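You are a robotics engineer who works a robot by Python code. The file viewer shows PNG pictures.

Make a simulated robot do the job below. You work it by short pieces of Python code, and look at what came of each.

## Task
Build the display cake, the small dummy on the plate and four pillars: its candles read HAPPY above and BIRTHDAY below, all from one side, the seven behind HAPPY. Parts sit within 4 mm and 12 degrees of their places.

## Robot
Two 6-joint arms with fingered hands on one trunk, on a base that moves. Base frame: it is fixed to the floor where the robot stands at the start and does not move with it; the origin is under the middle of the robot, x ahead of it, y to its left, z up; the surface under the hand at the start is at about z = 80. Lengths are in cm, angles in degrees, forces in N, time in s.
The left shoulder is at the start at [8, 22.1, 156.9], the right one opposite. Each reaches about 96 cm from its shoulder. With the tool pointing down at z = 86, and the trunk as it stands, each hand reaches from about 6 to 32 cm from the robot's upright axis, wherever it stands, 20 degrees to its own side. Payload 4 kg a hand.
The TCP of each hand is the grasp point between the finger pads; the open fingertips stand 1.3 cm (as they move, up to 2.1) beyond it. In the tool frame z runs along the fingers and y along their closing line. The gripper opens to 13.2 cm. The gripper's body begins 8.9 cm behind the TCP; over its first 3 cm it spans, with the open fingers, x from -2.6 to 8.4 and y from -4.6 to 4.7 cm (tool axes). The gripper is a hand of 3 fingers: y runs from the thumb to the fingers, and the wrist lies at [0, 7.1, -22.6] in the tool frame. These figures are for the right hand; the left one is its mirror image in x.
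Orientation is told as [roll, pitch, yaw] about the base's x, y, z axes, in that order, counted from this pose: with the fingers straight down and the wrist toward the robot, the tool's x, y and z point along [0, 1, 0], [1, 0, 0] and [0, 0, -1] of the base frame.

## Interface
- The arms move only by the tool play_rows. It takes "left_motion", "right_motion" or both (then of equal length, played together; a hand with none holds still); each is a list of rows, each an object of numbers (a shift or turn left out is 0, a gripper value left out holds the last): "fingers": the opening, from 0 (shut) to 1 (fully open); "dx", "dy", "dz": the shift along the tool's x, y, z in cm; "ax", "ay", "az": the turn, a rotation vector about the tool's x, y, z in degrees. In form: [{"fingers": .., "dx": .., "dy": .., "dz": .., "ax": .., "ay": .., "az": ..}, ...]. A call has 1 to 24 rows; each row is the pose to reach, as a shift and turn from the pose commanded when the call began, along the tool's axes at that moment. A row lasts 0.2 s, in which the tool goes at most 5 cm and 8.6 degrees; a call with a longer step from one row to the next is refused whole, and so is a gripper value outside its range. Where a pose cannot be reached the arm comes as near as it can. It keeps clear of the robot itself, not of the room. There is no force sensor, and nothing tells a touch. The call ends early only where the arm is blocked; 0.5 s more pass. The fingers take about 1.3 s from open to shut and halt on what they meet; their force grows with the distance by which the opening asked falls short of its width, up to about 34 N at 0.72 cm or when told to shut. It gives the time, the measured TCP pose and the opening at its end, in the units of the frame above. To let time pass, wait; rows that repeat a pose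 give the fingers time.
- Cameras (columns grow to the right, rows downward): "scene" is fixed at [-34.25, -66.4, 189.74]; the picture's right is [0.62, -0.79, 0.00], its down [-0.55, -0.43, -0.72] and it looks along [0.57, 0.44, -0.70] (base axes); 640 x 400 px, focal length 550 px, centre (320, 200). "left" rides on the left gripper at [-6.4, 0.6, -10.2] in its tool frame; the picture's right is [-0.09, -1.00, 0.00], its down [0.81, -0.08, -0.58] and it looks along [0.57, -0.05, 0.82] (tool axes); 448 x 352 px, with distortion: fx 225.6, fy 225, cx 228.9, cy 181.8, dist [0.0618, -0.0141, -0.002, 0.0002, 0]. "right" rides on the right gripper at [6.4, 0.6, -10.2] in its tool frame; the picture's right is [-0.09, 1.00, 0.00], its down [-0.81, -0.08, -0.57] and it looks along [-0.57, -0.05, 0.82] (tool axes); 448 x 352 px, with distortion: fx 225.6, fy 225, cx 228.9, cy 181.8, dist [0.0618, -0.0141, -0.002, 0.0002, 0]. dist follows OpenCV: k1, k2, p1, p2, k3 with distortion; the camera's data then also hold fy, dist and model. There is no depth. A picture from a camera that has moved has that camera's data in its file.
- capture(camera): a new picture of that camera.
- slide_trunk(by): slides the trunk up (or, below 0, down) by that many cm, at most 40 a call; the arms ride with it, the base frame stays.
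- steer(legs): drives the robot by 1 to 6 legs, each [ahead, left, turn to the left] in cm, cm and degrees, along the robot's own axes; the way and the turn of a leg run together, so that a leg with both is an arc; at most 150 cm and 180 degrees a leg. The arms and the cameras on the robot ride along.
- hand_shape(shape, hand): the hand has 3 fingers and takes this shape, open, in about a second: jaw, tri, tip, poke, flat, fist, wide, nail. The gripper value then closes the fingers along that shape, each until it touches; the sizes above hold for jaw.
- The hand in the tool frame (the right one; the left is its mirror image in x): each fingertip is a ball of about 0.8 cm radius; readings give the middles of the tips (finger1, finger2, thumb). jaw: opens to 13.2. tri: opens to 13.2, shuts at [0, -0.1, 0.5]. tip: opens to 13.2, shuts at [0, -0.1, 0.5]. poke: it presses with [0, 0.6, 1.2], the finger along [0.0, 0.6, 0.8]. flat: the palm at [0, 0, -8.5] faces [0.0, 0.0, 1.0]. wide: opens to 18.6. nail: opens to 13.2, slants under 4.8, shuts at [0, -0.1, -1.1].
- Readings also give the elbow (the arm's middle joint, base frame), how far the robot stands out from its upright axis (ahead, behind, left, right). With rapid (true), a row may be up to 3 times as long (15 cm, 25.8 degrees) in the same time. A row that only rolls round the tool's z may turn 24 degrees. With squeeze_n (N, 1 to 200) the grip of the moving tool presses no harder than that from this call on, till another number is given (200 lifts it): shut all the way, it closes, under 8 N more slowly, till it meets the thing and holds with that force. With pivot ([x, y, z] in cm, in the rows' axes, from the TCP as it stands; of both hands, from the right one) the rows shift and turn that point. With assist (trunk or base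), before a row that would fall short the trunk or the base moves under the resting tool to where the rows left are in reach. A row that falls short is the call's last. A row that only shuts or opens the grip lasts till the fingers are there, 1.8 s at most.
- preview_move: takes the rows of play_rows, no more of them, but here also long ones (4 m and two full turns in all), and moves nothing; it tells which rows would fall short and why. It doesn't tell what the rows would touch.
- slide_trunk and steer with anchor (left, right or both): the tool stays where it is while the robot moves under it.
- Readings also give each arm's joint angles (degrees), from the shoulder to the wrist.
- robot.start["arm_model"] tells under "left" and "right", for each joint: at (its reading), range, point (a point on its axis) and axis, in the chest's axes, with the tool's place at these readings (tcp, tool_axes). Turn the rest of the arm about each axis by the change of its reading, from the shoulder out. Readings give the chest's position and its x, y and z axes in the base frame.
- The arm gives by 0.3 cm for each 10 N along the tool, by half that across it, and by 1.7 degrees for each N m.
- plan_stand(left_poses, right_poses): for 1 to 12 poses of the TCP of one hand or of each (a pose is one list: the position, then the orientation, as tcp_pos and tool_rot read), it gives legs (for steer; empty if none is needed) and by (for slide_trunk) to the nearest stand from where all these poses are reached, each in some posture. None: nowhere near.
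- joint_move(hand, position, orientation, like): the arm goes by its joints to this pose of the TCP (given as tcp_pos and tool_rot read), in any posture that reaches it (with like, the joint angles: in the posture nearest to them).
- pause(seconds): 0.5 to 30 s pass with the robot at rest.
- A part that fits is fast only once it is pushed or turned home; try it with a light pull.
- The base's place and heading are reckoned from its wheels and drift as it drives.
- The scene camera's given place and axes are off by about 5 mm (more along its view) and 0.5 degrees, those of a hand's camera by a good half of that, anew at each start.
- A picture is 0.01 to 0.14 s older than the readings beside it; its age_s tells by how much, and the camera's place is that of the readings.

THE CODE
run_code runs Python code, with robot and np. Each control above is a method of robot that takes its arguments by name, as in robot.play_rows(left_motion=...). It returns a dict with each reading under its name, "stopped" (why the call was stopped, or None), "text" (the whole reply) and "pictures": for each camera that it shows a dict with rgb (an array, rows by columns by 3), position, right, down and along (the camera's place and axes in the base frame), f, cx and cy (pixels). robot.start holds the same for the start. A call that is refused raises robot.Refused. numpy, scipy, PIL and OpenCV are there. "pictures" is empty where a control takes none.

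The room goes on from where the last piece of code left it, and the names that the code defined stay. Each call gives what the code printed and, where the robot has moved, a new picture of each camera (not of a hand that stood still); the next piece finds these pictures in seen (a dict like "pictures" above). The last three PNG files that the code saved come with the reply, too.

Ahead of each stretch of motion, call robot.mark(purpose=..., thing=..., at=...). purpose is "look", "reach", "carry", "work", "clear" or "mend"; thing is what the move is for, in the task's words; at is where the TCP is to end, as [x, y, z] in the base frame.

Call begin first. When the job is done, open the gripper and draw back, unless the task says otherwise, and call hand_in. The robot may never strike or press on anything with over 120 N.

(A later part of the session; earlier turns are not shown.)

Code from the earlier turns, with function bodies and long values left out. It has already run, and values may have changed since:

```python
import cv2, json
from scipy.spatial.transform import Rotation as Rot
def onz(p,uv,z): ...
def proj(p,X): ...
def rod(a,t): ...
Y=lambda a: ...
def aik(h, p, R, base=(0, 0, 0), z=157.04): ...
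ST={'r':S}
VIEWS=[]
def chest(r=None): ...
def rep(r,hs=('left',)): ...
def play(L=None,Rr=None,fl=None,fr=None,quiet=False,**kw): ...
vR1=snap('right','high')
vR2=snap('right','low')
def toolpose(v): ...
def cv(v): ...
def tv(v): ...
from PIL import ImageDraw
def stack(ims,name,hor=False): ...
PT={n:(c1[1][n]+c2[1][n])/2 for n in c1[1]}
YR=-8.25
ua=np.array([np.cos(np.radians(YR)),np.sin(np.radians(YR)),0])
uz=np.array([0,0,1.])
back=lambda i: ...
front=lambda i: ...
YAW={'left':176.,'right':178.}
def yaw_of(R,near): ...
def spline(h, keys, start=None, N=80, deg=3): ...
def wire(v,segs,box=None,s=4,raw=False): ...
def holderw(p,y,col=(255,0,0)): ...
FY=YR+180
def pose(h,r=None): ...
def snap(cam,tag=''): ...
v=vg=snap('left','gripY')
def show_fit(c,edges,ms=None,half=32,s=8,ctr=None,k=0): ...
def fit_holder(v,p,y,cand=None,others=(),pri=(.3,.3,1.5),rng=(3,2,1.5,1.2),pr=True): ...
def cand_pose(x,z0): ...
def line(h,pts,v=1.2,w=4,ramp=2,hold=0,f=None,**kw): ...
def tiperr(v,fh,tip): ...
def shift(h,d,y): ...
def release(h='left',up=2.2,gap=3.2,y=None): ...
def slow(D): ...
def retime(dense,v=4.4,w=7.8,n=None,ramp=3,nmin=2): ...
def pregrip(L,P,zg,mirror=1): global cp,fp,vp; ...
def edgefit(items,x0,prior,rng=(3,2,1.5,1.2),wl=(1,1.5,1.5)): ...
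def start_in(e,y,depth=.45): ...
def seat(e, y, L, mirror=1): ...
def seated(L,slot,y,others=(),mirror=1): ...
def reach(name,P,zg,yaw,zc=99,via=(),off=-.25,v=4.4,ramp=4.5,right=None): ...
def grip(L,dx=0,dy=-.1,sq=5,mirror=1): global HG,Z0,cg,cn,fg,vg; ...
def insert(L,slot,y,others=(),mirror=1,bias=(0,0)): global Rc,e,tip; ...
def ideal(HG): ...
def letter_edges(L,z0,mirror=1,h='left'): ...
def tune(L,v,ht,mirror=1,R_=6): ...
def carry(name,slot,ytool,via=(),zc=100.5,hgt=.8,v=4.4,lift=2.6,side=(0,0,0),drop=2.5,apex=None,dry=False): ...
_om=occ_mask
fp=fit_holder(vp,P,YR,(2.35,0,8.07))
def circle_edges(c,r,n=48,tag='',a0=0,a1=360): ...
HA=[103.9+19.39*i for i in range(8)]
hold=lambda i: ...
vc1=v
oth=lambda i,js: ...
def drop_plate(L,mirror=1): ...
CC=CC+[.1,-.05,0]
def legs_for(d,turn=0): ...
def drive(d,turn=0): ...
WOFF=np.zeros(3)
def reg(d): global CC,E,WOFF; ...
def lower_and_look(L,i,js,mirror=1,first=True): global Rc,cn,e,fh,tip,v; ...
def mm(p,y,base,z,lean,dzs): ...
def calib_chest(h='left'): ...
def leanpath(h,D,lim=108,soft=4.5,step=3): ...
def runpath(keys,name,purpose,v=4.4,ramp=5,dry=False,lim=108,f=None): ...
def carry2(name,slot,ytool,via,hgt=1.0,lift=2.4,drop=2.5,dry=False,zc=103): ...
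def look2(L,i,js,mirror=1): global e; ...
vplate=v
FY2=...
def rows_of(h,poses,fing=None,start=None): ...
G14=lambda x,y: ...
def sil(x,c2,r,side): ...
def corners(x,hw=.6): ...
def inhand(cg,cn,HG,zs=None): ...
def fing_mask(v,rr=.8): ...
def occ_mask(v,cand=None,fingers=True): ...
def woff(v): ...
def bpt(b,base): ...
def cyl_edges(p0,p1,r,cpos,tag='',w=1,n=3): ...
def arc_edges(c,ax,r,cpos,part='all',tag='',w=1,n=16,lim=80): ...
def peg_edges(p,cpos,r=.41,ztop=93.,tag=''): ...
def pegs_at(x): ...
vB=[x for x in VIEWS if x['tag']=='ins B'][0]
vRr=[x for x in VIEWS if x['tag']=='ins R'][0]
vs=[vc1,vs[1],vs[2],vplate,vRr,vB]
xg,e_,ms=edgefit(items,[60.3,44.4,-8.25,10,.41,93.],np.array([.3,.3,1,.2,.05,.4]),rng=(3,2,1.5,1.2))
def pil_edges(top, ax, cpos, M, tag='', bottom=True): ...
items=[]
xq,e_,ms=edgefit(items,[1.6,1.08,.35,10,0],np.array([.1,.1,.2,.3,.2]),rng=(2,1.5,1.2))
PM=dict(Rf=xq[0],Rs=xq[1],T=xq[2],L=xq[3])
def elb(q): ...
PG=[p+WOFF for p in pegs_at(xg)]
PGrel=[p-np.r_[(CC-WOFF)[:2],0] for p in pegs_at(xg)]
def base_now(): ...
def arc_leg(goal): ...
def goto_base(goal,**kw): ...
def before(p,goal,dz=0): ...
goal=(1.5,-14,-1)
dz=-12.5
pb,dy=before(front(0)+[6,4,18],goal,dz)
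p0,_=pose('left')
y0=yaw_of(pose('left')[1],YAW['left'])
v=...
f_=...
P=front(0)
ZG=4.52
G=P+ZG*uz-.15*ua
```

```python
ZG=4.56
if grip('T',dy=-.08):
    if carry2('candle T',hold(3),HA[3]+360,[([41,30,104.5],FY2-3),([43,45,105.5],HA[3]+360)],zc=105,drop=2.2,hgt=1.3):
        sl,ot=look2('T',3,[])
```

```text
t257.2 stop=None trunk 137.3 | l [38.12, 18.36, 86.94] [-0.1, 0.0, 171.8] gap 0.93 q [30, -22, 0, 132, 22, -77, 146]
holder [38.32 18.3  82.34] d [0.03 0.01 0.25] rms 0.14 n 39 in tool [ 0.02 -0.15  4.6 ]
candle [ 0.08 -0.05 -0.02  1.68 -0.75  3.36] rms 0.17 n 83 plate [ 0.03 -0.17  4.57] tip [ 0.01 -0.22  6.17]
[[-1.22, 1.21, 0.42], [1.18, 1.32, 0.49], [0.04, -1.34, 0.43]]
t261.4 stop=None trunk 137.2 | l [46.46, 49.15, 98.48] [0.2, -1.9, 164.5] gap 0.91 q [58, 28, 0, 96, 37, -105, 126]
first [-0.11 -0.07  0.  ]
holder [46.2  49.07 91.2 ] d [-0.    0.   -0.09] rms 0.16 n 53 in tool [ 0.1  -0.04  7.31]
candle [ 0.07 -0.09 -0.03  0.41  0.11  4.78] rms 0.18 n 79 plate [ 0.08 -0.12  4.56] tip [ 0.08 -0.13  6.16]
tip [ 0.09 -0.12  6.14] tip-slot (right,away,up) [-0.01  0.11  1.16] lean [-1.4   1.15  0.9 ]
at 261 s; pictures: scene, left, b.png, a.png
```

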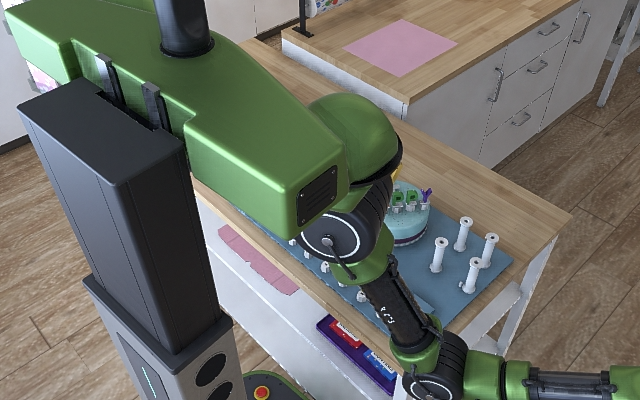

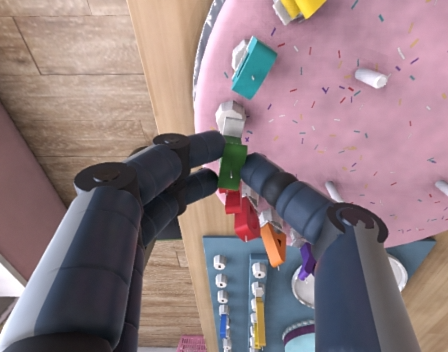

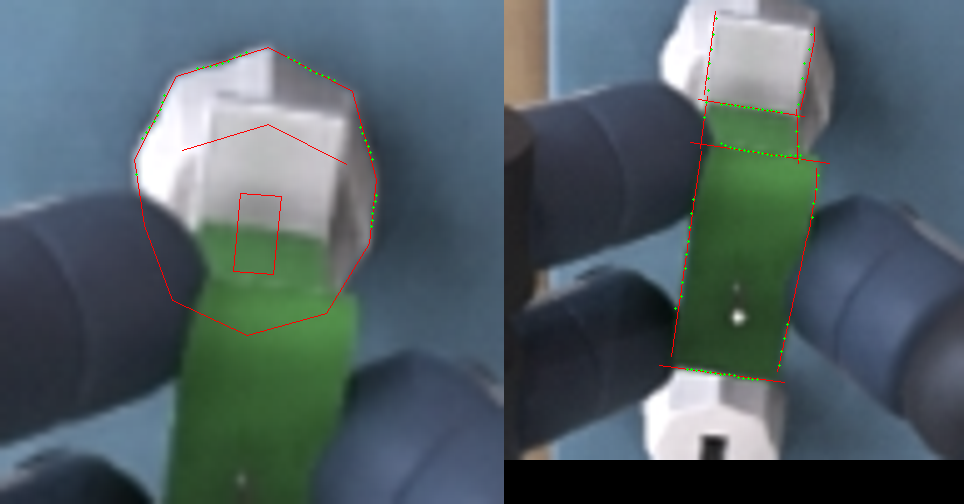

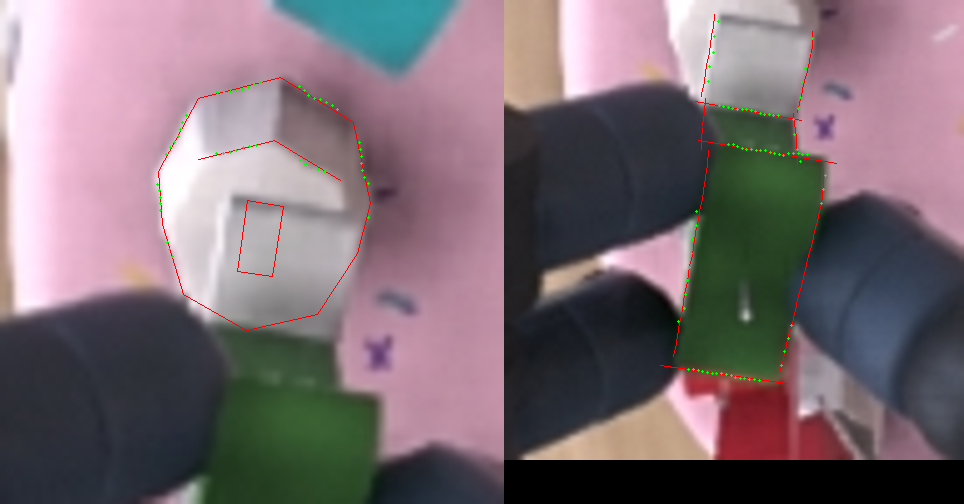

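```python
def shoulder(h='left'):
    c,Rc_=chest();return c+Rc_@np.array([7.4,22.1 if h=='left' else -22.1,0])
def pyaw(p,d=-18): s=shoulder();return np.degrees(np.arctan2(p[1]-s[1],p[0]-s[0]))+180+d+360
def pil_mask(v):
    t=tv(v);m=np.zeros(v['rgb'].shape[:2],np.uint8)
    sph=np.array([[np.cos(a)*np.cos(b),np.sin(a)*np.cos(b),np.sin(b)] for a in np.arange(0,6.28,.3) for b in(-1.3,-.9,-.45,0,.45,.9,1.3)])
    return _om(v,None,True)
def fit_pil(v,x0,pri=(.3,.3,.15,2,2),rng=(4,2.5,1.5,1.2),pr=True):
    # x: top centre in tool (3), axis tilt toward +x, +y in degrees
    t=tv(v);mk=pil_mask(v)
    def geo(x): ax=np.array([np.tan(np.radians(x[3])),np.tan(np.radians(x[4])),1]);return x[:3],ax/np.linalg.norm(ax)
    def m1(x):
        top,ax=geo(x);return arc_edges(top,ax,PM['Rf'],t['position'],'far','t',n=32,lim=100)+arc_edges(top+ax*PM['T'],ax,PM['Rf'],t['position'],'near','u',n=32,lim=75,w=.6)
    def m2(x):
        top,ax=geo(x);return cyl_edges(top+ax*2.8,top+ax*8.6,PM['Rs'],t['position'],'s',n=8)+arc_edges(top+ax*PM['Lb'],ax,PM['Rf'],t['position'],'near','b',n=24,lim=95,w=2)
    mk2=mk.copy();top,ax=geo(np.array(x0));cv2.fillConvexPoly(mk2,cv2.convexHull(proj(t,[e_[0] for e_ in arc_edges(top+ax*.2,ax,1.75,t['position'],n=24)]).round().astype(np.int32)),1)
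    x,e_,ms=edgefit([(t,None,m1),(t,mk2,m2)],x0,np.array(pri),rng=rng);top,ax=geo(x)
    if pr: print('pillar',x.round(2),'rms %.2f n %d'%(e_,len(ms)),'foot',top+10*ax)
    uv=proj(t,top+3*ax)[0].astype(int);box=(uv[0]-60,uv[1]-65,uv[0]+60,uv[1]+65);im=wire(t,[(np.array(q[:2]),(255,0,0)) for q in m1(x)+m2(x)],box,5,raw=True);d=ImageDraw.Draw(im)
    for m in ms: q=(m[3]+.5-box[:2])*5-.5;d.ellipse([q[0]-1,q[1]-1,q[0]+1,q[1]+1],fill=(0,200,0))
    return dict(x=x,top=top,ax=ax,foot=top+10*ax,im=im)
PM['Lb']=9.75;PZ=2.6
def reach_pillar(n_,via,first_up=True):
    global vp,pp
    top=PT[n_]+WOFF+.05*uz;yw=pyaw(top);G=top-PZ*uz-Y(yw)@[0,.15,0];p0,_=pose('left');y0=yaw_of(pose('left')[1],YAW['left'])
    keys=[(p0+3.5*uz,y0),(p0+8*uz,y0)]+via+[(np.r_[G[:2],104],yw),(G+9*uz,yw),(G+5*uz,yw),(G+2.5*uz,yw),(G,yw)]
    D,Q=leanpath('left',spline('left',keys,N=180));n=len(retime(D,ramp=5));g0=ST['r']['left_finger_gap']
    f=[None]*5+[5.0]*(n-5) if g0<4.6 else None
    if not runpath(keys,'pillar','reach',f=f): return False
    vp=snap('left','pre pillar');tp,tR=toolpose(vp);pp=fit_pil(vp,np.r_[(top-tp)@tR,np.degrees((-uz@tR)[:2])],pri=(.3,.3,.15,.4,.4),rng=(6,3,2,1.2));pp['im'].save('a.png');print('world d',tp+tR@pp['top']-top);return True
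if insert('T',sl,HA[3]-180,ot):
    robot.mark(purpose='clear',thing='candle T',at=list(hold(3)+11*uz));release()
    reach_pillar('p1',[([46,40,106],FY2-12),([48,5,106],FY2-35)])
```

```text
e [-0.01  0.11  1.16]
t263.2 stop=None trunk 137.2 | l [46.26, 49.17, 96.84] [0.3, -1.9, 164.5] gap 0.91 q [58, 26, 0, 95, 37, -103, 124]
holder [46.12 49.22 91.2 ] d [-0.07  0.16  0.03] rms 0.17 n 39 in tool [-0.02 -0.06  5.63]
candle [ 0.06 -0.09 -0.04 -0.55 -0.62  4.76] rms 0.18 n 77 plate [ 0.02 -0.06  4.55] tip [-0.   -0.04  6.15]
tip [ 0.01 -0.03  6.13] tip-slot (right,away,up) [ 0.04 -0.05 -0.49] lean [-2.4   0.51  1.08]
seat [ 0.03 -0.14 -1.04]
t264.4 stop=None trunk 137.2 | l [46.26, 49.2, 95.94] [0.2, -1.9, 164.5] gap 0.90 q [59, 26, 0, 94, 37, -102, 124]
holder [46.23 49.17 91.2 ] d [ 0.03  0.11 -0.14] rms 0.14 n 37 in tool [-0.01 -0.14  4.71]
candle [ 0.05 -0.09 -0.05  1.41 -0.54  4.46] rms 0.18 n 79 plate [ 0.01 -0.2   4.54] tip [-0.   -0.24  6.14]
tip [ 0.01 -0.22  6.12] tip-slot (right,away,up) [ 0.02  0.04 -1.41] lean [-0.42  0.47  0.66]
SEATED
t273.1 stop=None trunk 137.2 | l [50.88, -34.14, 88.24] [0.0, -0.1, 115.6] gap 4.87 q [-41, 23, 0, 84, 13, -69, 160]
pillar [ 0.12  0.2  -2.23 -0.49 -0.16] rms 0.23 n 156 foot [0.03 0.17 7.77]
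world d [-0.14 -0.   -0.26]
at 273 s; pictures: scene, left, b.png, a.png
```

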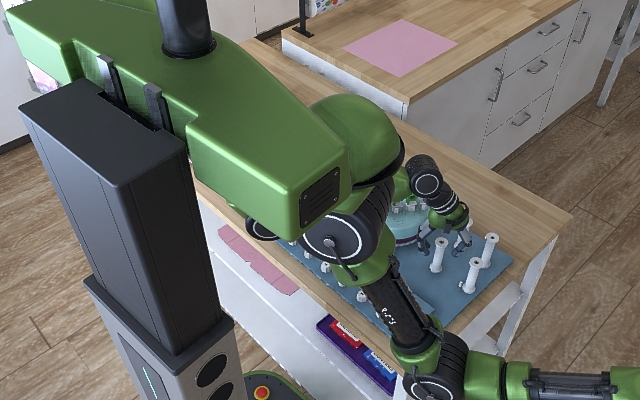

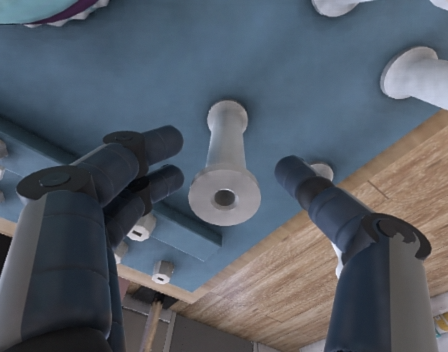

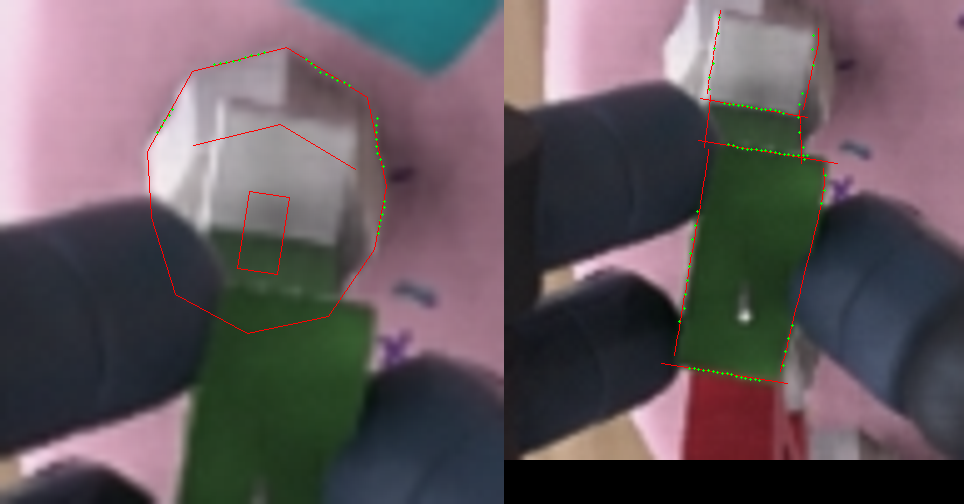

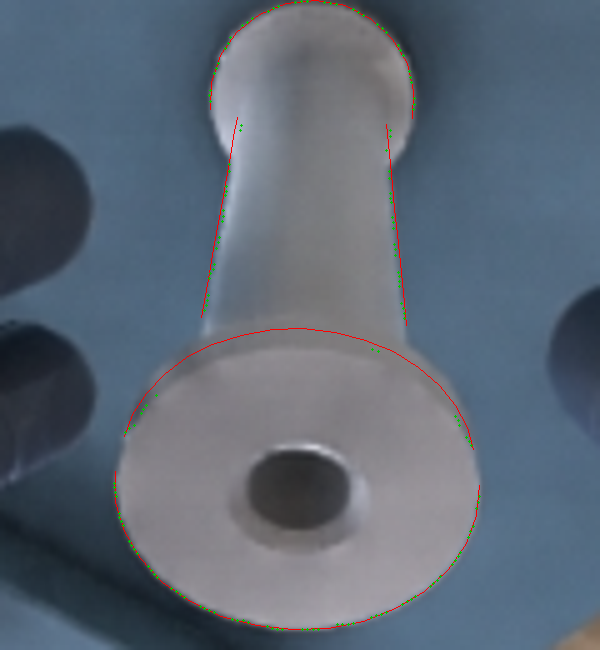

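```python
PGTOP=92.57
peg=lambda k:np.r_[(CC+PGrel[k])[:2],PGTOP]
def grip_pillar(sq=6):
    global pg_,vg
    p,R=pose('left');mid=pp['top']+pp['ax']*(.45-pp['top'][2]);d=np.r_[mid[:2]-[0,.15],0];T=(p+R@d,R)
    play(L=[T,T],fl=[None,0],squeeze_n=sq) if np.linalg.norm(d)<.25 else play(L=[(p+R@d*.7,R),T,T],fl=[None,None,0],squeeze_n=sq)
    vg=snap('left','grip pillar');pg_=fit_pil(vg,pp['x']-np.r_[d,0,0],pri=(.15,.15,.05,1.5,1.5));print(vg['tips'].tolist())
    return 1.0<vg['gap']<2.4
def fit_peg(v,k,pil,others=True,rng=(5,3,2,1.2)):
    c_=cv(v);mk=pil_mask(v);t=tv(v)
    for a,b,r1 in((0,.4,1.75),(.4,9.6,1.25),(9.6,10,1.72)):
        cv2.fillConvexPoly(mk,cv2.convexHull(proj(t,[e_[0] for z in(a,b) for e_ in arc_edges(pil['top']+pil['ax']*z,pil['ax'],r1,t['position'],n=24)]).round().astype(np.int32)),1)
    ks=[k]+([j for j in range(4) if j!=k and j not in DONE] if others else [])
    def md(x):
        Eg=[]
        for j in ks:
            p=peg(j)+[x[0],x[1],0];E_=peg_edges(p,c_['position'],.38,PGTOP,'p%d'%j)+arc_edges(np.r_[p[:2],89.55],uz,.38,c_['position'],'near','b%d'%j,n=8,w=.3)
            Eg+=[(a,b,w*(3 if j==k else 1),n) for a,b,w,n in E_]
        return Eg
    x,e_,ms=edgefit([(c_,mk,md)],[0,0],np.array([.4,.4]),rng=rng);p=peg(k)+[x[0],x[1],0];tp,tR=toolpose(v);d=tp+tR@pil['foot']-p
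    print('peg d',x,'rms %.2f n %d own %d'%(e_,len(ms),sum(m[1].endswith(str(k)) for m in ms)),'foot-peg',d,'tilt',np.degrees((tR@pil['ax'])[:2]))
    return dict(p=p,d=d,im=show_fit(c_,md(x),ms,half=40,s=7,ctr=p-uz))
DONE=[]
def carry_pillar(k,via):
    global v,pn,fk_
    p0,_=pose('left');y0=yaw_of(pose('left')[1],YAW['left']);yw=pyaw(peg(k));Rt=Y(yw)
    T=peg(k)+1.3*uz+Rt@[1.9,0,0]-Rt@pg_['foot'];zc=101.5+pg_['foot'][2]
    keys=[(p0+2*uz,y0),(p0+5*uz,y0),(p0+11*uz,y0),(np.r_[p0[:2]+[0,2],zc+1],y0)]+[(np.r_[q[:2],zc+1],pyaw(q)) for q in via]+[(np.r_[T[:2],zc+1.5],yw),(T+5*uz,yw),(T+2.5*uz,yw),(T,yw)]
    if not runpath(keys,'pillar','carry'): return False
    v=snap('left','pillar hover');pn=fit_pil(v,pg_['x'],pri=(.15,.15,.05,3,3),rng=(6,3,2,1.2));fk_=fit_peg(v,k,pn);stack([pn['im'],fk_['im']],'a.png',True);return True
if grip_pillar(): carry_pillar(3,[(54,-10),(62,20)])
```

```text
t275.0 stop=None trunk 137.2 | l [50.69, -34.3, 88.18] [0.0, -0.1, 115.6] gap 1.20 q [-41, 23, 0, 84, 13, -69, 160]
pillar [-0.11 -0.02 -2.28 -0.3   0.12] rms 0.23 n 141 foot [-0.16  0.    7.72]
[[-1.12, 1.47, 0.49], [1.18, 0.96, 0.57], [0.01, -1.77, 0.38]]
t282.5 stop=None trunk 137.2 | l [66.92, 47.17, 101.45] [0.2, 0.2, -162.2] gap 1.31 q [40, 44, 0, 72, 12, -77, 163]
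pillar [-0.17  0.19 -2.37 -0.62 -2.71] rms 0.30 n 156 foot [-0.28 -0.29  7.62]
peg d [-0.19  0.05] rms 0.34 n 44 own 20 foot-peg [ 1.18 -1.64  1.21] tilt [2.63 1.26]
at 283 s; pictures: scene, left, a.png
```

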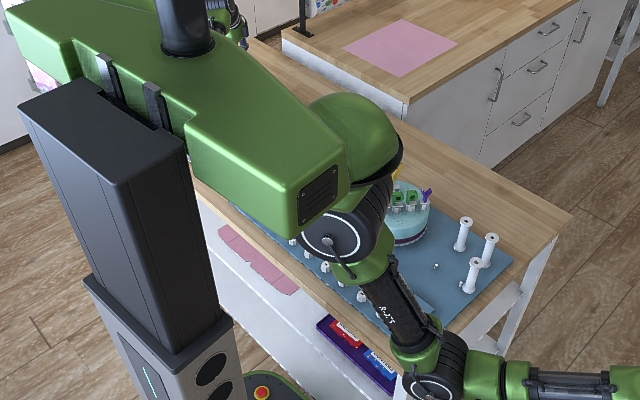

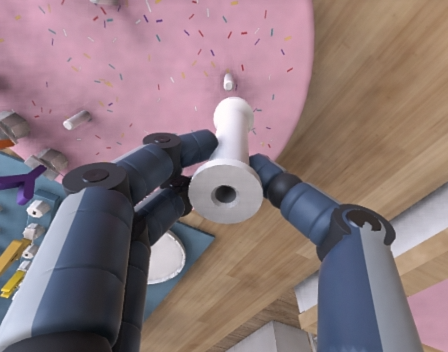

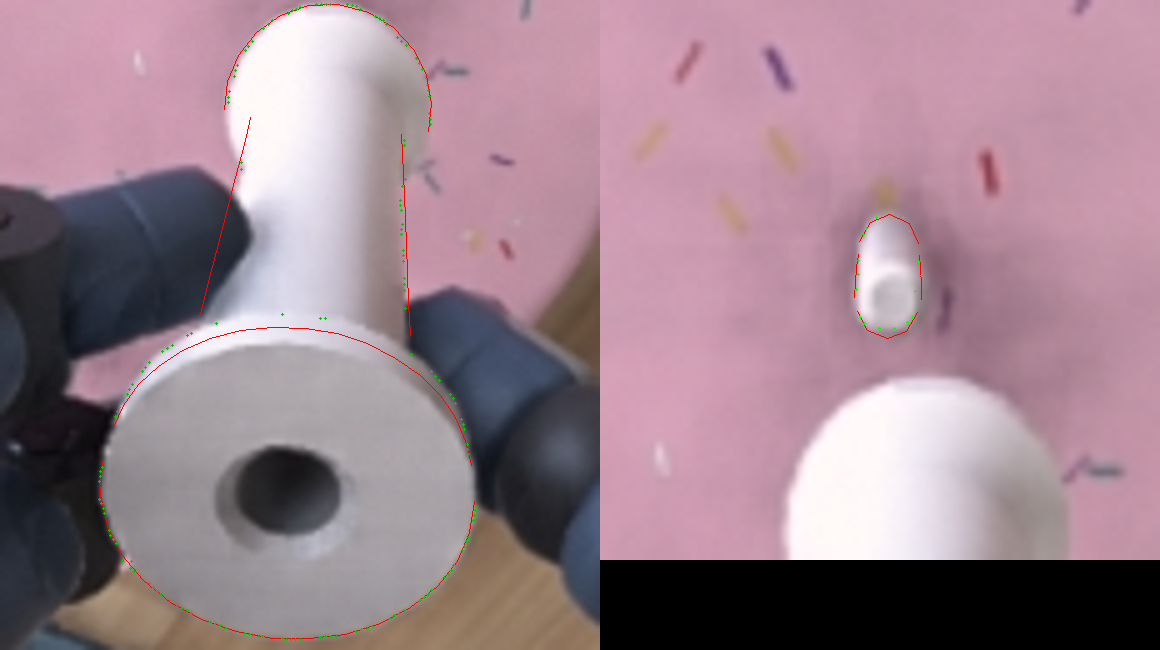

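```python
c_=cv(v);uv0=proj(c_,fk_['p']-uz)[0].astype(int)-40;uvt=uv0+(np.array([288,294])+.5)/7-.5
print(fk_['p'],[onz(c_,uvt,z) for z in(92.3,92.57,92.8)])
def over_peg(p,h=.45):
    tp,tR=pose('left');ax=tR@pn['ax'];rv=np.cross(ax,-uz);Rt=Rot.from_rotvec(rv).as_matrix()@tR if np.linalg.norm(rv)>np.radians(1) else tR
    return line('left',[(p+h*uz-Rt@pn['foot'],Rt)],v=1.0,w=2.5,ramp=1.5)
def look_pil(k,rng=(2.5,1.5,1.2)):
    global v,pn,fk2
    v=snap('left','pillar');pn=fit_pil(v,pn['x'],pri=(.1,.1,.05,2,2),rng=(3,2,1.2));fk2=fit_peg(v,k,pn,rng=rng);stack([pn['im'],fk2['im']],'b.png',True)
    tp,tR=toolpose(v);print('foot - peg seen before',tp+tR@pn['foot']-pk)
pk=fk_['p'].copy();pk[:2]=(pk[:2]+onz(c_,uvt,92.57)[:2])/2
reg(pk-peg(3));over_peg(pk);look_pil(3)
```

```text
[65.91 49.17 92.57] [array([65.89, 49.23, 92.3 ]), array([65.86, 49.29, 92.57]), array([65.85, 49.33, 92.8 ])]
map offset [-0.35  0.57  0.  ]
t283.7 stop=None trunk 137.2 | l [66.18, 49.06, 100.86] [0.6, -2.6, -162.2] gap 1.31 q [41, 46, 0, 67, 13, -78, 162]
pillar [-0.25  0.19 -2.43 -0.24 -2.72] rms 0.30 n 181 foot [-0.29 -0.29  7.56]
peg d [ 0.11 -0.03] rms 0.24 n 60 own 0 foot-peg [-0.02  0.07  0.64] tilt [ 0.21 -0.29]
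foot - peg seen before [0.1  0.04 0.64]
at 284 s; pictures: scene, left, b.png
```

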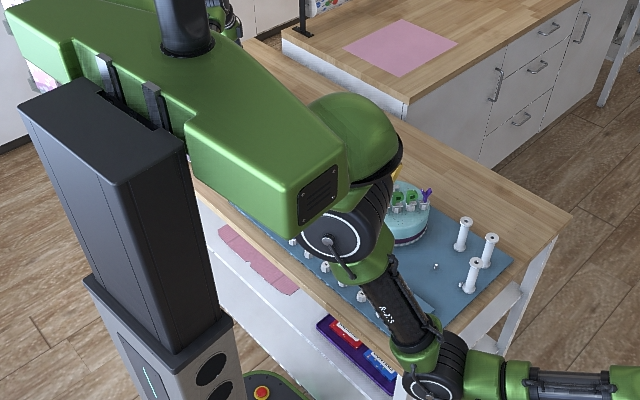

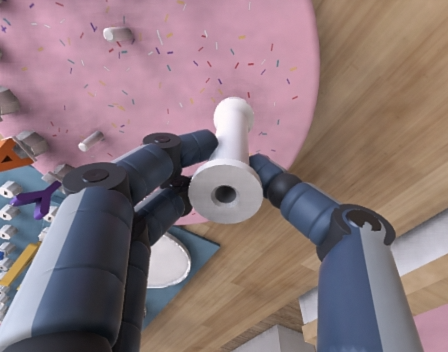

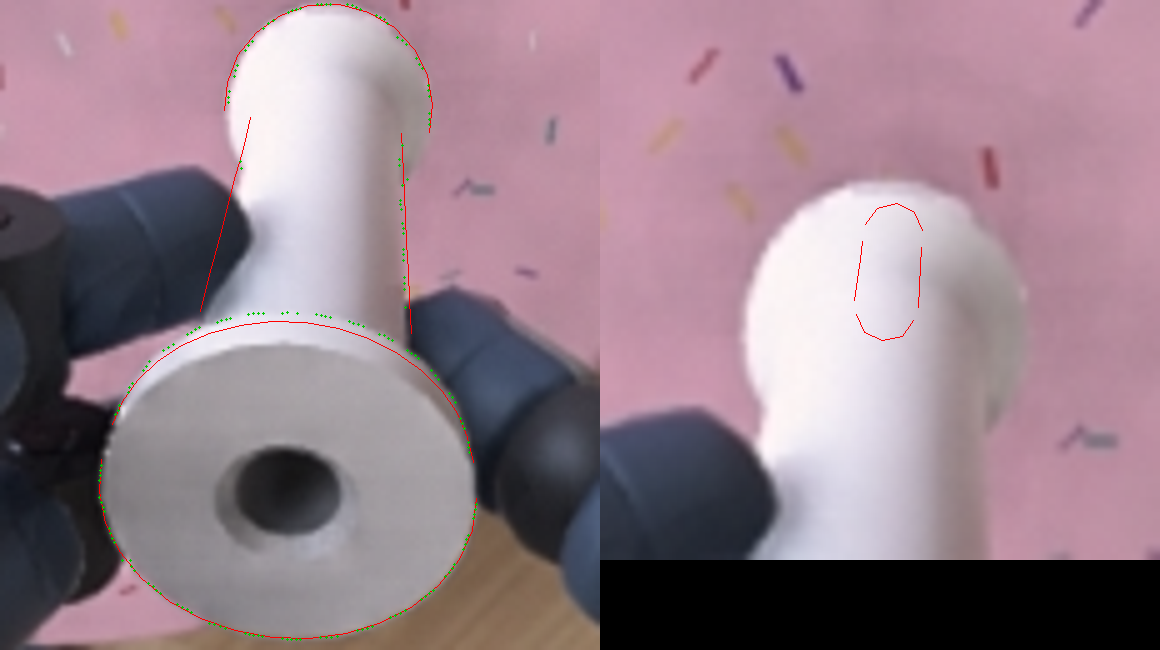

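```python
PM['T']=.45
def pil_insert(k):
    global pn
    tp,tR=toolpose(v);d=.5*(fk2['d']+(tp+tR@pn['foot']-pk));p,R=pose('left');h=d[2]
    pn=fit_pil(v,pn['x'],pri=(.1,.1,.05,2,2),rng=(2,1.2),pr=False);x0=pn['x'].copy()
    a=p-[d[0],d[1],h-.25];X=[(a,R),(a-.35*uz,R),(a-.75*uz,R),(a-1.25*uz,R)];play(L=X)
    look_pil(k);dx=pn['x']-x0
    if abs(dx[2])>.2 or np.abs(dx[3:]).max()>2.5: print('NOT SURE',dx);return False
    tp,tR=toolpose(v);p,R=pose('left');foot=tp+tR@pn['foot'];ax=tR@pn['ax'];rem=tp[2]-(89.55+ZP)
    line('left',[(p+np.r_[ax[:2]*5,-rem],R)],v=.8,ramp=1.3)
    look_pil(k);dx=pn['x']-x0;print('in hand change',dx)
    return abs(dx[2])<.35
ZP=toolpose(vg)[0][2]-80.63;print(ZP)
good=pil_insert(3)
```

```text
7.420419962799116
t285.1 stop=None trunk 137.2 | l [66.03, 49.01, 99.1] [0.5, -2.6, -162.1] gap 1.31 q [41, 45, 0, 66, 13, -76, 161]
pillar [-0.28  0.19 -2.44  0.07 -2.75] rms 0.26 n 180 foot [-0.27 -0.29  7.54]
peg d [ 0.1  -0.08] rms 0.20 n 57 own 0 foot-peg [-0.03 -0.03 -1.05] tilt [ 0.38 -0.52]
foot - peg seen before [ 0.07 -0.11 -1.05]
t286.2 stop=None trunk 137.2 | l [66.08, 48.98, 96.99] [0.5, -2.6, -162.1] gap 1.31 q [41, 44, 0, 64, 13, -73, 160]
pillar [-0.28  0.21 -2.43  0.69 -3.09] rms 0.23 n 182 foot [-0.16 -0.33  7.56]
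peg d [ 0.02 -0.01] rms 0.25 n 68 own 0 foot-peg [ 0.02 -0.18 -3.2 ] tilt [ 0.87 -0.96]
foot - peg seen before [ 0.04 -0.19 -3.2 ]
in hand change [-0.01  0.02  0.02  0.79 -0.4 ]
at 286 s; pictures: scene, left, b.png
```

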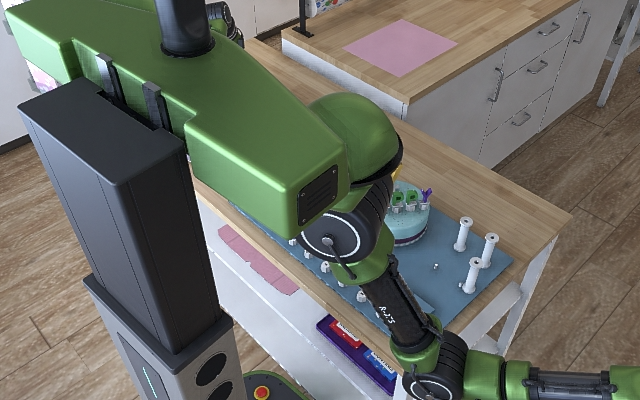

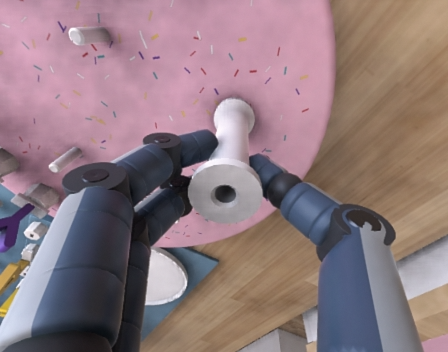

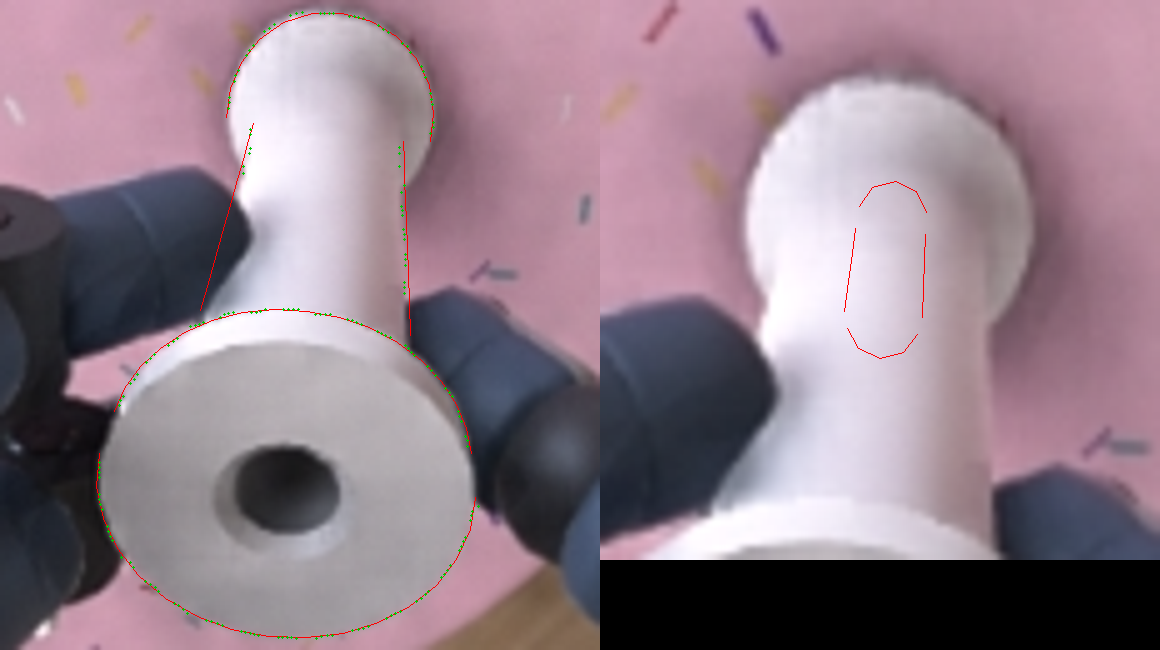

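```python
DONE=[3];PILTOP={}
def release_pillar(k):
    robot.mark(purpose='clear',thing='pillar',at=list(peg(k)+12*uz));release(gap=5.0)
    w=snap('left','pillar released');q=fit_pil(w,pn['x'],pri=(.2,.2,.1,2,2),rng=(4,2,1.2));tp,tR=toolpose(w)
    PILTOP[k]=tp+tR@q['top']-CC;print('top rel peg',tp+tR@q['top']-peg(k),'tilt',np.degrees((tR@q['ax'])[:2]));q['im'].save('b.png');return np.degrees(np.hypot(*(tR@q['ax'])[:2]))<2.5
def reach_pillar(n_,via,first_up=True):
    global vp,pp
    top=PT[n_]+WOFF+[.05,-.05,-.1];yw=pyaw(top);G=top-PZ*uz-Y(yw)@[0,.1,0];p0,_=pose('left');y0=yaw_of(pose('left')[1],YAW['left'])
    keys=[(p0+2.5*uz,y0),(p0+5*uz,y0),(p0+9*uz,y0)]+[(np.r_[q,106],pyaw(q)) for q in via]+[(np.r_[G[:2],104],yw),(G+9*uz,yw),(G+5*uz,yw),(G+2.5*uz,yw),(G,yw)]
    if not runpath(keys,'pillar','reach'): return False
    vp=snap('left','pre pillar');tp,tR=toolpose(vp);pp=fit_pil(vp,np.r_[(top-tp)@tR,np.degrees((-uz@tR)[:2])],pri=(.3,.3,.15,.4,.4),rng=(6,3,2,1.2));pp['im'].save('a.png');print('world d',tp+tR@pp['top']-top);return True
if release_pillar(3): reach_pillar('p4',[(60,25),(50,-10)])
```

```text
pillar [-0.1   0.07 -2.32 -0.63 -2.58] rms 0.23 n 201 foot [-0.21 -0.38  7.67]
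top rel peg [ 0.06 -0.14  6.69] tilt [-0.01  0.14]
t295.6 stop=None trunk 137.3 | l [50.08, -43.53, 88.25] [0.1, 0.3, 109.1] gap 5.01 q [-47, 34, 0, 66, 14, -63, 158]
pillar [-0.15 -0.03 -2.11 -0.34  0.18] rms 0.25 n 178 foot [-0.21  0.    7.89]
world d [ 0.02 -0.08 -0.12]
at 296 s; pictures: scene, left, b.png, a.png
```

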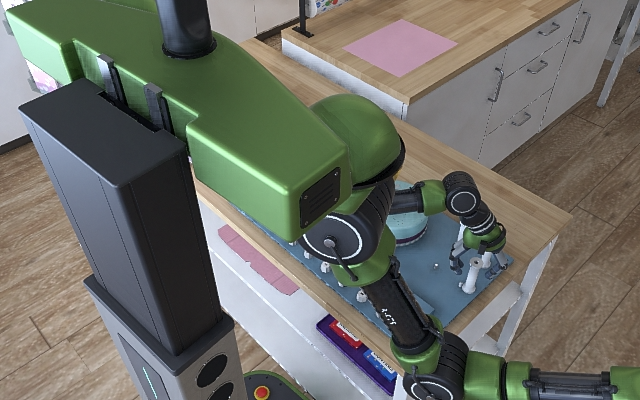

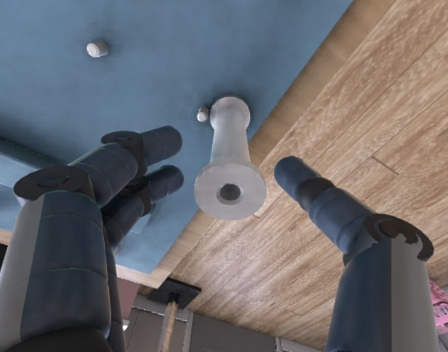

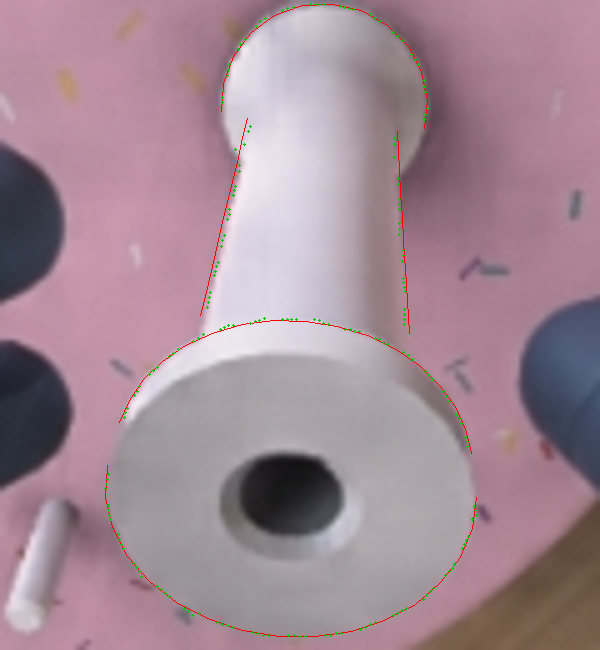

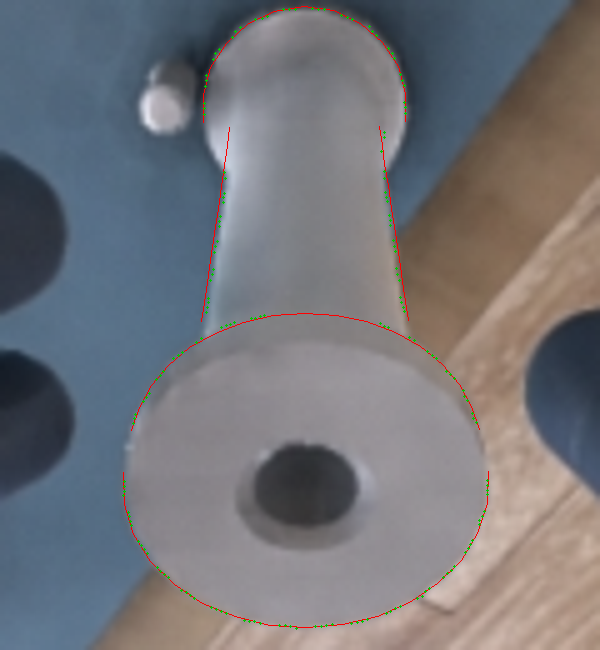

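```python
if grip_pillar():
    ZP=toolpose(vg)[0][2]-80.63
    if carry_pillar(2,[(52,-15),(60,15)]):
        pk=fk_['p'].copy()
```

```text
t297.7 stop=None trunk 137.3 | l [50.25, -43.59, 88.27] [0.1, 0.2, 109.1] gap 1.41 q [-47, 35, 0, 66, 15, -62, 157]
pillar [-0.05 -0.22 -2.14 -0.17  0.2 ] rms 0.23 n 169 foot [-0.08 -0.18  7.86]
[[-1.14, 1.52, 0.5], [1.17, 0.71, 0.61], [0.05, -2.07, 0.39]]
t305.1 stop=None trunk 137.1 | l [64.73, 37.27, 101.89] [-0.3, -0.1, -168.7] gap 1.19 q [33, 34, 0, 91, 12, -86, 165]
pillar [-0.12 -0.19 -2.2  -1.2  -0.05] rms 0.26 n 175 foot [-0.33 -0.2   7.8 ]
peg d [ 0.07 -0.04] rms 0.31 n 48 own 16 foot-peg [ 0.37 -1.6   1.52] tilt [-0.3   1.51]
at 305 s; pictures: scene, left, a.png
```

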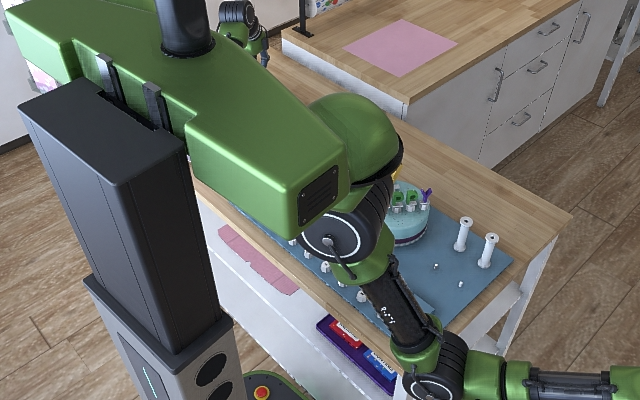

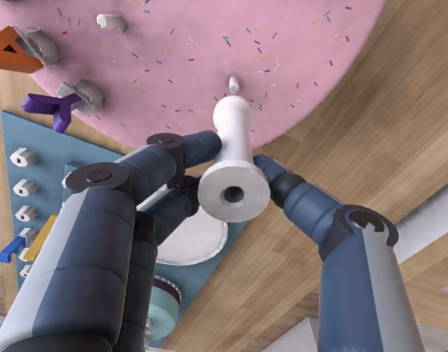

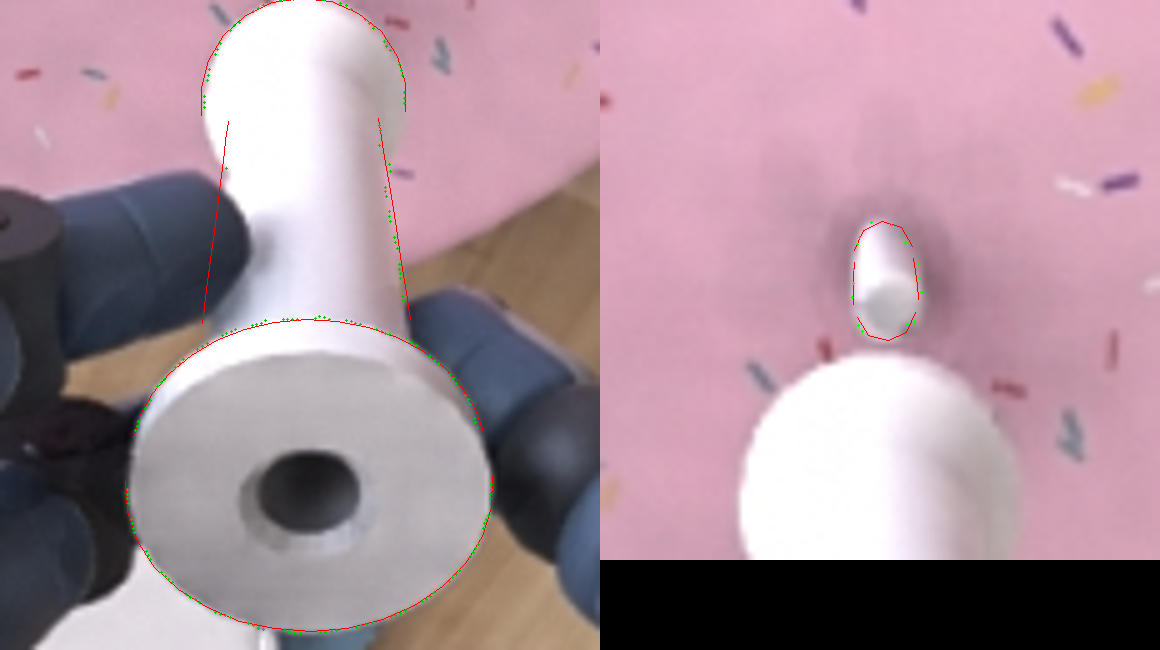

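```python
def finish_pillar(k):
    over_peg(pk);look_pil(k)
    tp,tR=toolpose(v);d=tp+tR@pn['foot']-pk
    if np.abs(d[:2]).max()>.35 or np.abs(d[:2]-fk2['d'][:2]).max()>.3: print('CHECK');return False
    if not pil_insert(k): return False
    DONE.append(k);return release_pillar(k)
if finish_pillar(2): reach_pillar('p2',[(60,20),(57,-8)])
```

```text
t307.2 stop=None trunk 137.1 | l [64.47, 39.06, 100.9] [1.3, 0.1, -168.8] gap 1.16 q [36, 34, 0, 89, 14, -85, 163]
pillar [-0.12 -0.18 -2.21 -1.27  0.05] rms 0.25 n 177 foot [-0.35 -0.17  7.79]
peg d [ 0.16 -0.  ] rms 0.20 n 32 own 0 foot-peg [-0.08 -0.08  0.41] tilt [0.08 0.01]
foot - peg seen before [ 0.01 -0.04  0.41]
t308.4 stop=None trunk 137.1 | l [64.48, 39.01, 99.38] [1.3, 0.0, -168.7] gap 1.16 q [36, 33, 0, 88, 14, -83, 163]
pillar [-0.13 -0.17 -2.21 -0.87  0.03] rms 0.25 n 173 foot [-0.28 -0.17  7.79]
peg d [ 0.17 -0.08] rms 0.25 n 35 own 0 foot-peg [-0.04 -0.07 -0.97] tilt [ 0.04 -0.41]
foot - peg seen before [ 0.06 -0.11 -0.97]
t309.9 stop=None trunk 137.1 | l [64.5, 39.09, 97.14] [1.2, 0.1, -168.8] gap 1.16 q [36, 32, 0, 86, 14, -80, 162]
pillar [-0.11 -0.17 -2.21 -0.67 -0.12] rms 0.20 n 178 foot [-0.23 -0.19  7.79]
peg d [ 0.09 -0.06] rms 0.21 n 45 own 0 foot-peg [ 0.04 -0.15 -3.29] tilt [ 0.33 -0.56]
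foot - peg seen before [ 0.05 -0.17 -3.29]
in hand change [ 0.01  0.01  0.    0.6  -0.18]
pillar [-0.03 -0.22 -2.21 -1.37 -0.06] rms 0.24 n 195 foot [-0.27 -0.23  7.78]
top rel peg [ 0.11 -0.19  6.69] tilt [0.13 0.11]
t318.3 stop=None trunk 137.2 | l [60.89, -35.47, 88.3] [0.2, 0.1, 120.9] gap 4.96 q [-36, 38, 0, 61, 15, -61, 157]
pillar [ 0.18  0.08 -2.14 -0.34 -0.17] rms 0.24 n 188 foot [0.12 0.05 7.86]
world d [ 0.04 -0.06 -0.06]
at 318 s; pictures: scene, left, b.png, a.png
```

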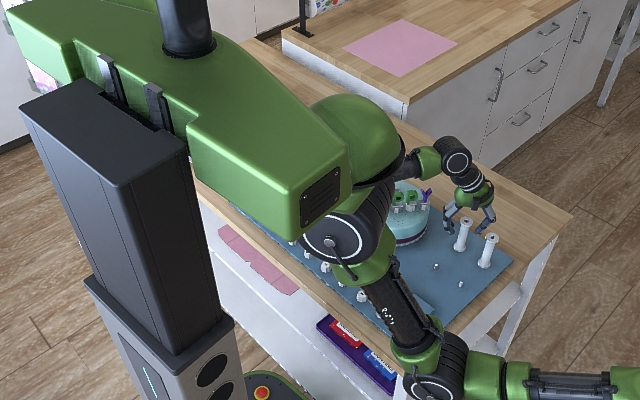

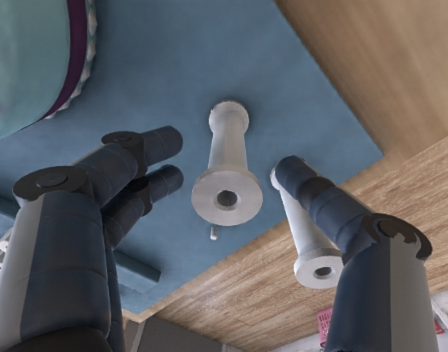

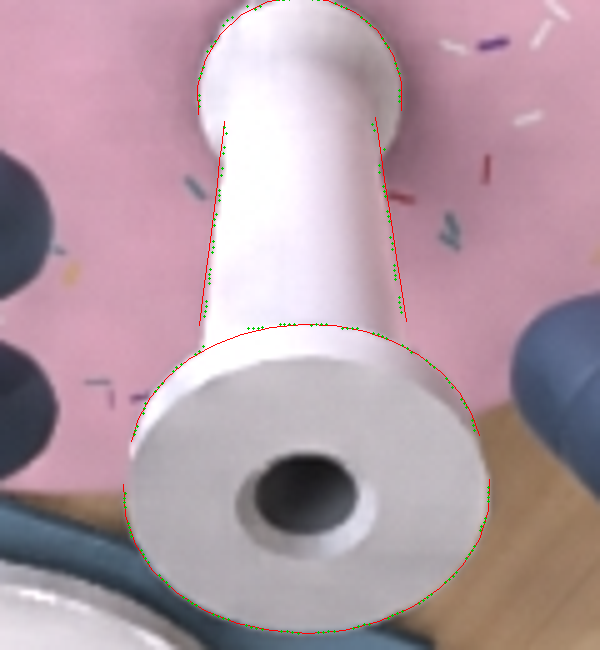

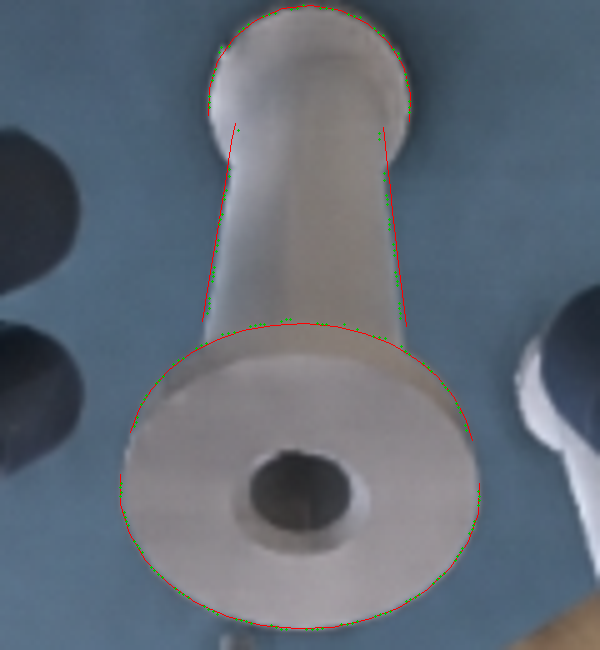

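```python
import inspect
print(pose('left'), DONE)
```

```text
(array([ 60.9 , -35.48,  88.27]), array([[-0.86, -0.51, -0.  ],
       [-0.51,  0.86, -0.  ],
       [ 0.  , -0.  , -1.  ]])) [3, 2]
at 318 s; pictures: none, as the robot has not moved
```

```python
if grip_pillar():
    ZP=toolpose(vg)[0][2]-80.63
    if carry_pillar(1,[(58,-10),(55,20)]): pk=fk_['p'].copy();print(pk-peg(1))
```

```text
t320.5 stop=None trunk 137.2 | l [60.7, -35.53, 88.22] [0.2, 0.0, 120.9] gap 1.18 q [-36, 37, 0, 61, 14, -61, 158]
pillar [-0.    0.6  -2.23 -0.55 -2.68] rms 0.22 n 172 foot [-0.1   0.13  7.76]
[[-1.21, 1.79, 0.5], [1.14, 1.51, 0.55], [0.05, -1.27, 0.43]]
t328.0 stop=None trunk 137.0 | l [57.4, 48.97, 101.5] [0.2, 0.1, -155.8] gap 1.19 q [46, 34, 0, 90, 12, -86, 165]
pillar [-0.05  0.53 -2.27 -0.97 -2.45] rms 0.26 n 174 foot [-0.22  0.11  7.72]
peg d [ 0.03 -0.04] rms 0.32 n 19 own 19 foot-peg [ 1.12 -1.58  1.16] tilt [2.   1.74]
[ 0.03 -0.04  0.  ]
at 328 s; pictures: scene, left, a.png
```

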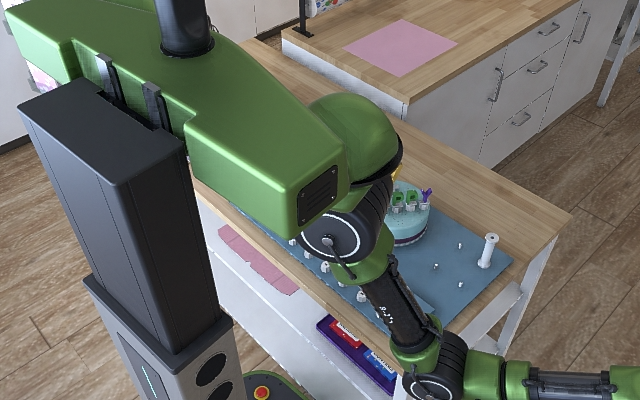

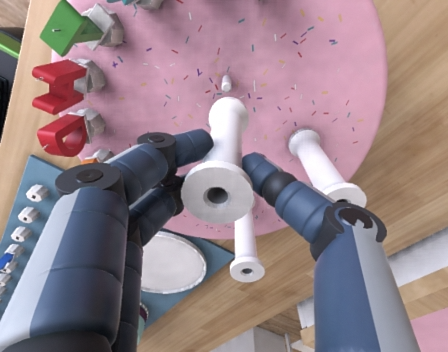

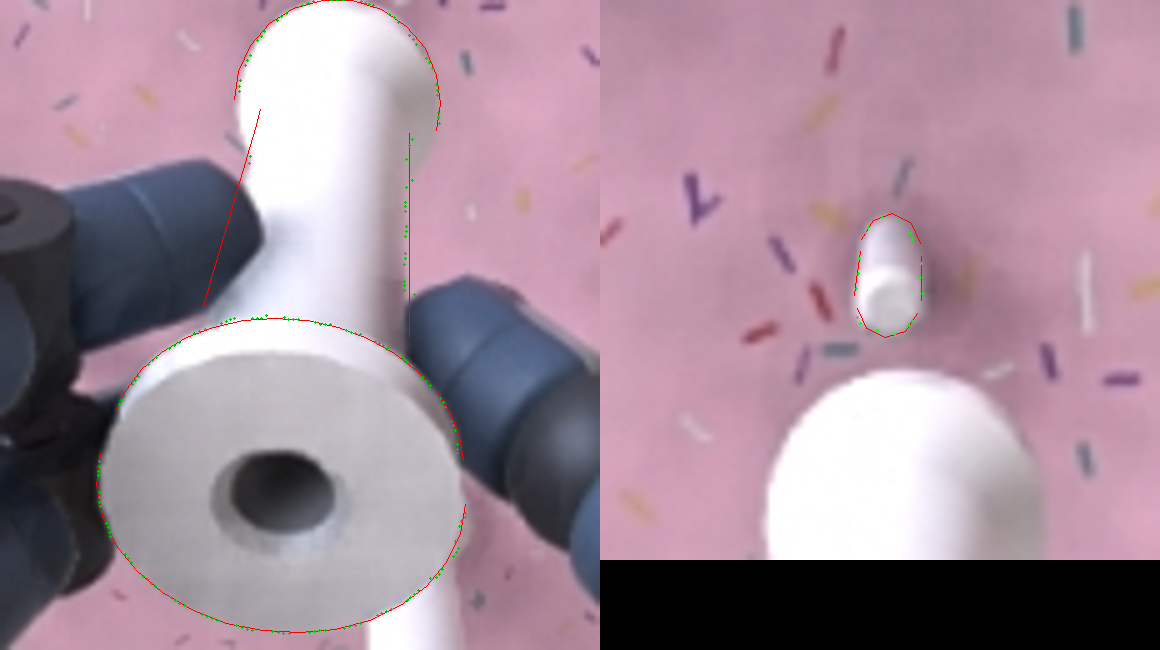

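```python
if finish_pillar(1): reach_pillar('p3',[(52,20),(55,-10)])
```

```text
t329.3 stop=None trunk 137.0 | l [56.44, 50.59, 100.74] [0.8, -2.7, -155.7] gap 1.19 q [48, 36, 0, 86, 13, -86, 163]
pillar [-0.04  0.54 -2.27 -0.97 -2.52] rms 0.25 n 176 foot [-0.21  0.09  7.72]
numpy/_core/fromnumeric.py:3860: RuntimeWarning: Mean of empty slice.
  return _methods._mean(a, axis=axis, dtype=dtype,
numpy/_core/_methods.py:144: RuntimeWarning: invalid value encountered in scalar divide
  ret = ret.dtype.type(ret / rcount)
peg d [0. 0.] rms nan n 0 own 0 foot-peg [-0.01 -0.13  0.47] tilt [-0.21  0.08]
foot - peg seen before [-0.04 -0.09  0.47]
t330.6 stop=None trunk 137.0 | l [56.38, 50.86, 99.15] [0.8, -2.6, -155.8] gap 1.19 q [48, 35, 0, 84, 13, -84, 163]
pillar [-0.1   0.55 -2.26  0.34 -2.85] rms 0.27 n 171 foot [-0.04  0.06  7.73]
peg d [0. 0.] rms nan n 0 own 0 foot-peg [ 0.04 -0.08 -1.19] tilt [ 0.71 -1.01]
foot - peg seen before [ 0.01 -0.04 -1.19]
t331.7 stop=None trunk 137.0 | l [56.51, 50.68, 97.28] [0.8, -2.7, -155.8] gap 1.19 q [48, 34, 0, 83, 13, -82, 162]
pillar [-0.08  0.55 -2.25  0.42 -2.81] rms 0.20 n 174 foot [-0.01  0.06  7.74]
peg d [0. 0.] rms nan n 0 own 0 foot-peg [ 0.16 -0.31 -3.06] tilt [ 0.65 -1.03]
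foot - peg seen before [ 0.13 -0.27 -3.06]
in hand change [-0.04  0.01  0.02  1.4  -0.29]
pillar [ 0.09  0.48 -2.09 -0.84 -2.78] rms 0.24 n 195 foot [-0.06 -0.01  7.9 ]
top rel peg [ 0.15 -0.26  6.73] tilt [0.09 0.12]
t341.3 stop=None trunk 137.3 | l [59.68, -42.92, 88.2] [0.0, 0.1, 115.5] gap 5.03 q [-41, 47, 0, 43, 16, -53, 155]
pillar [ 0.11 -0.06 -2.29 -0.18  0.02] rms 0.24 n 184 foot [ 0.08 -0.05  7.71]
world d [ 0.01 -0.14 -0.07]
at 341 s; pictures: scene, left, b.png, a.png
```

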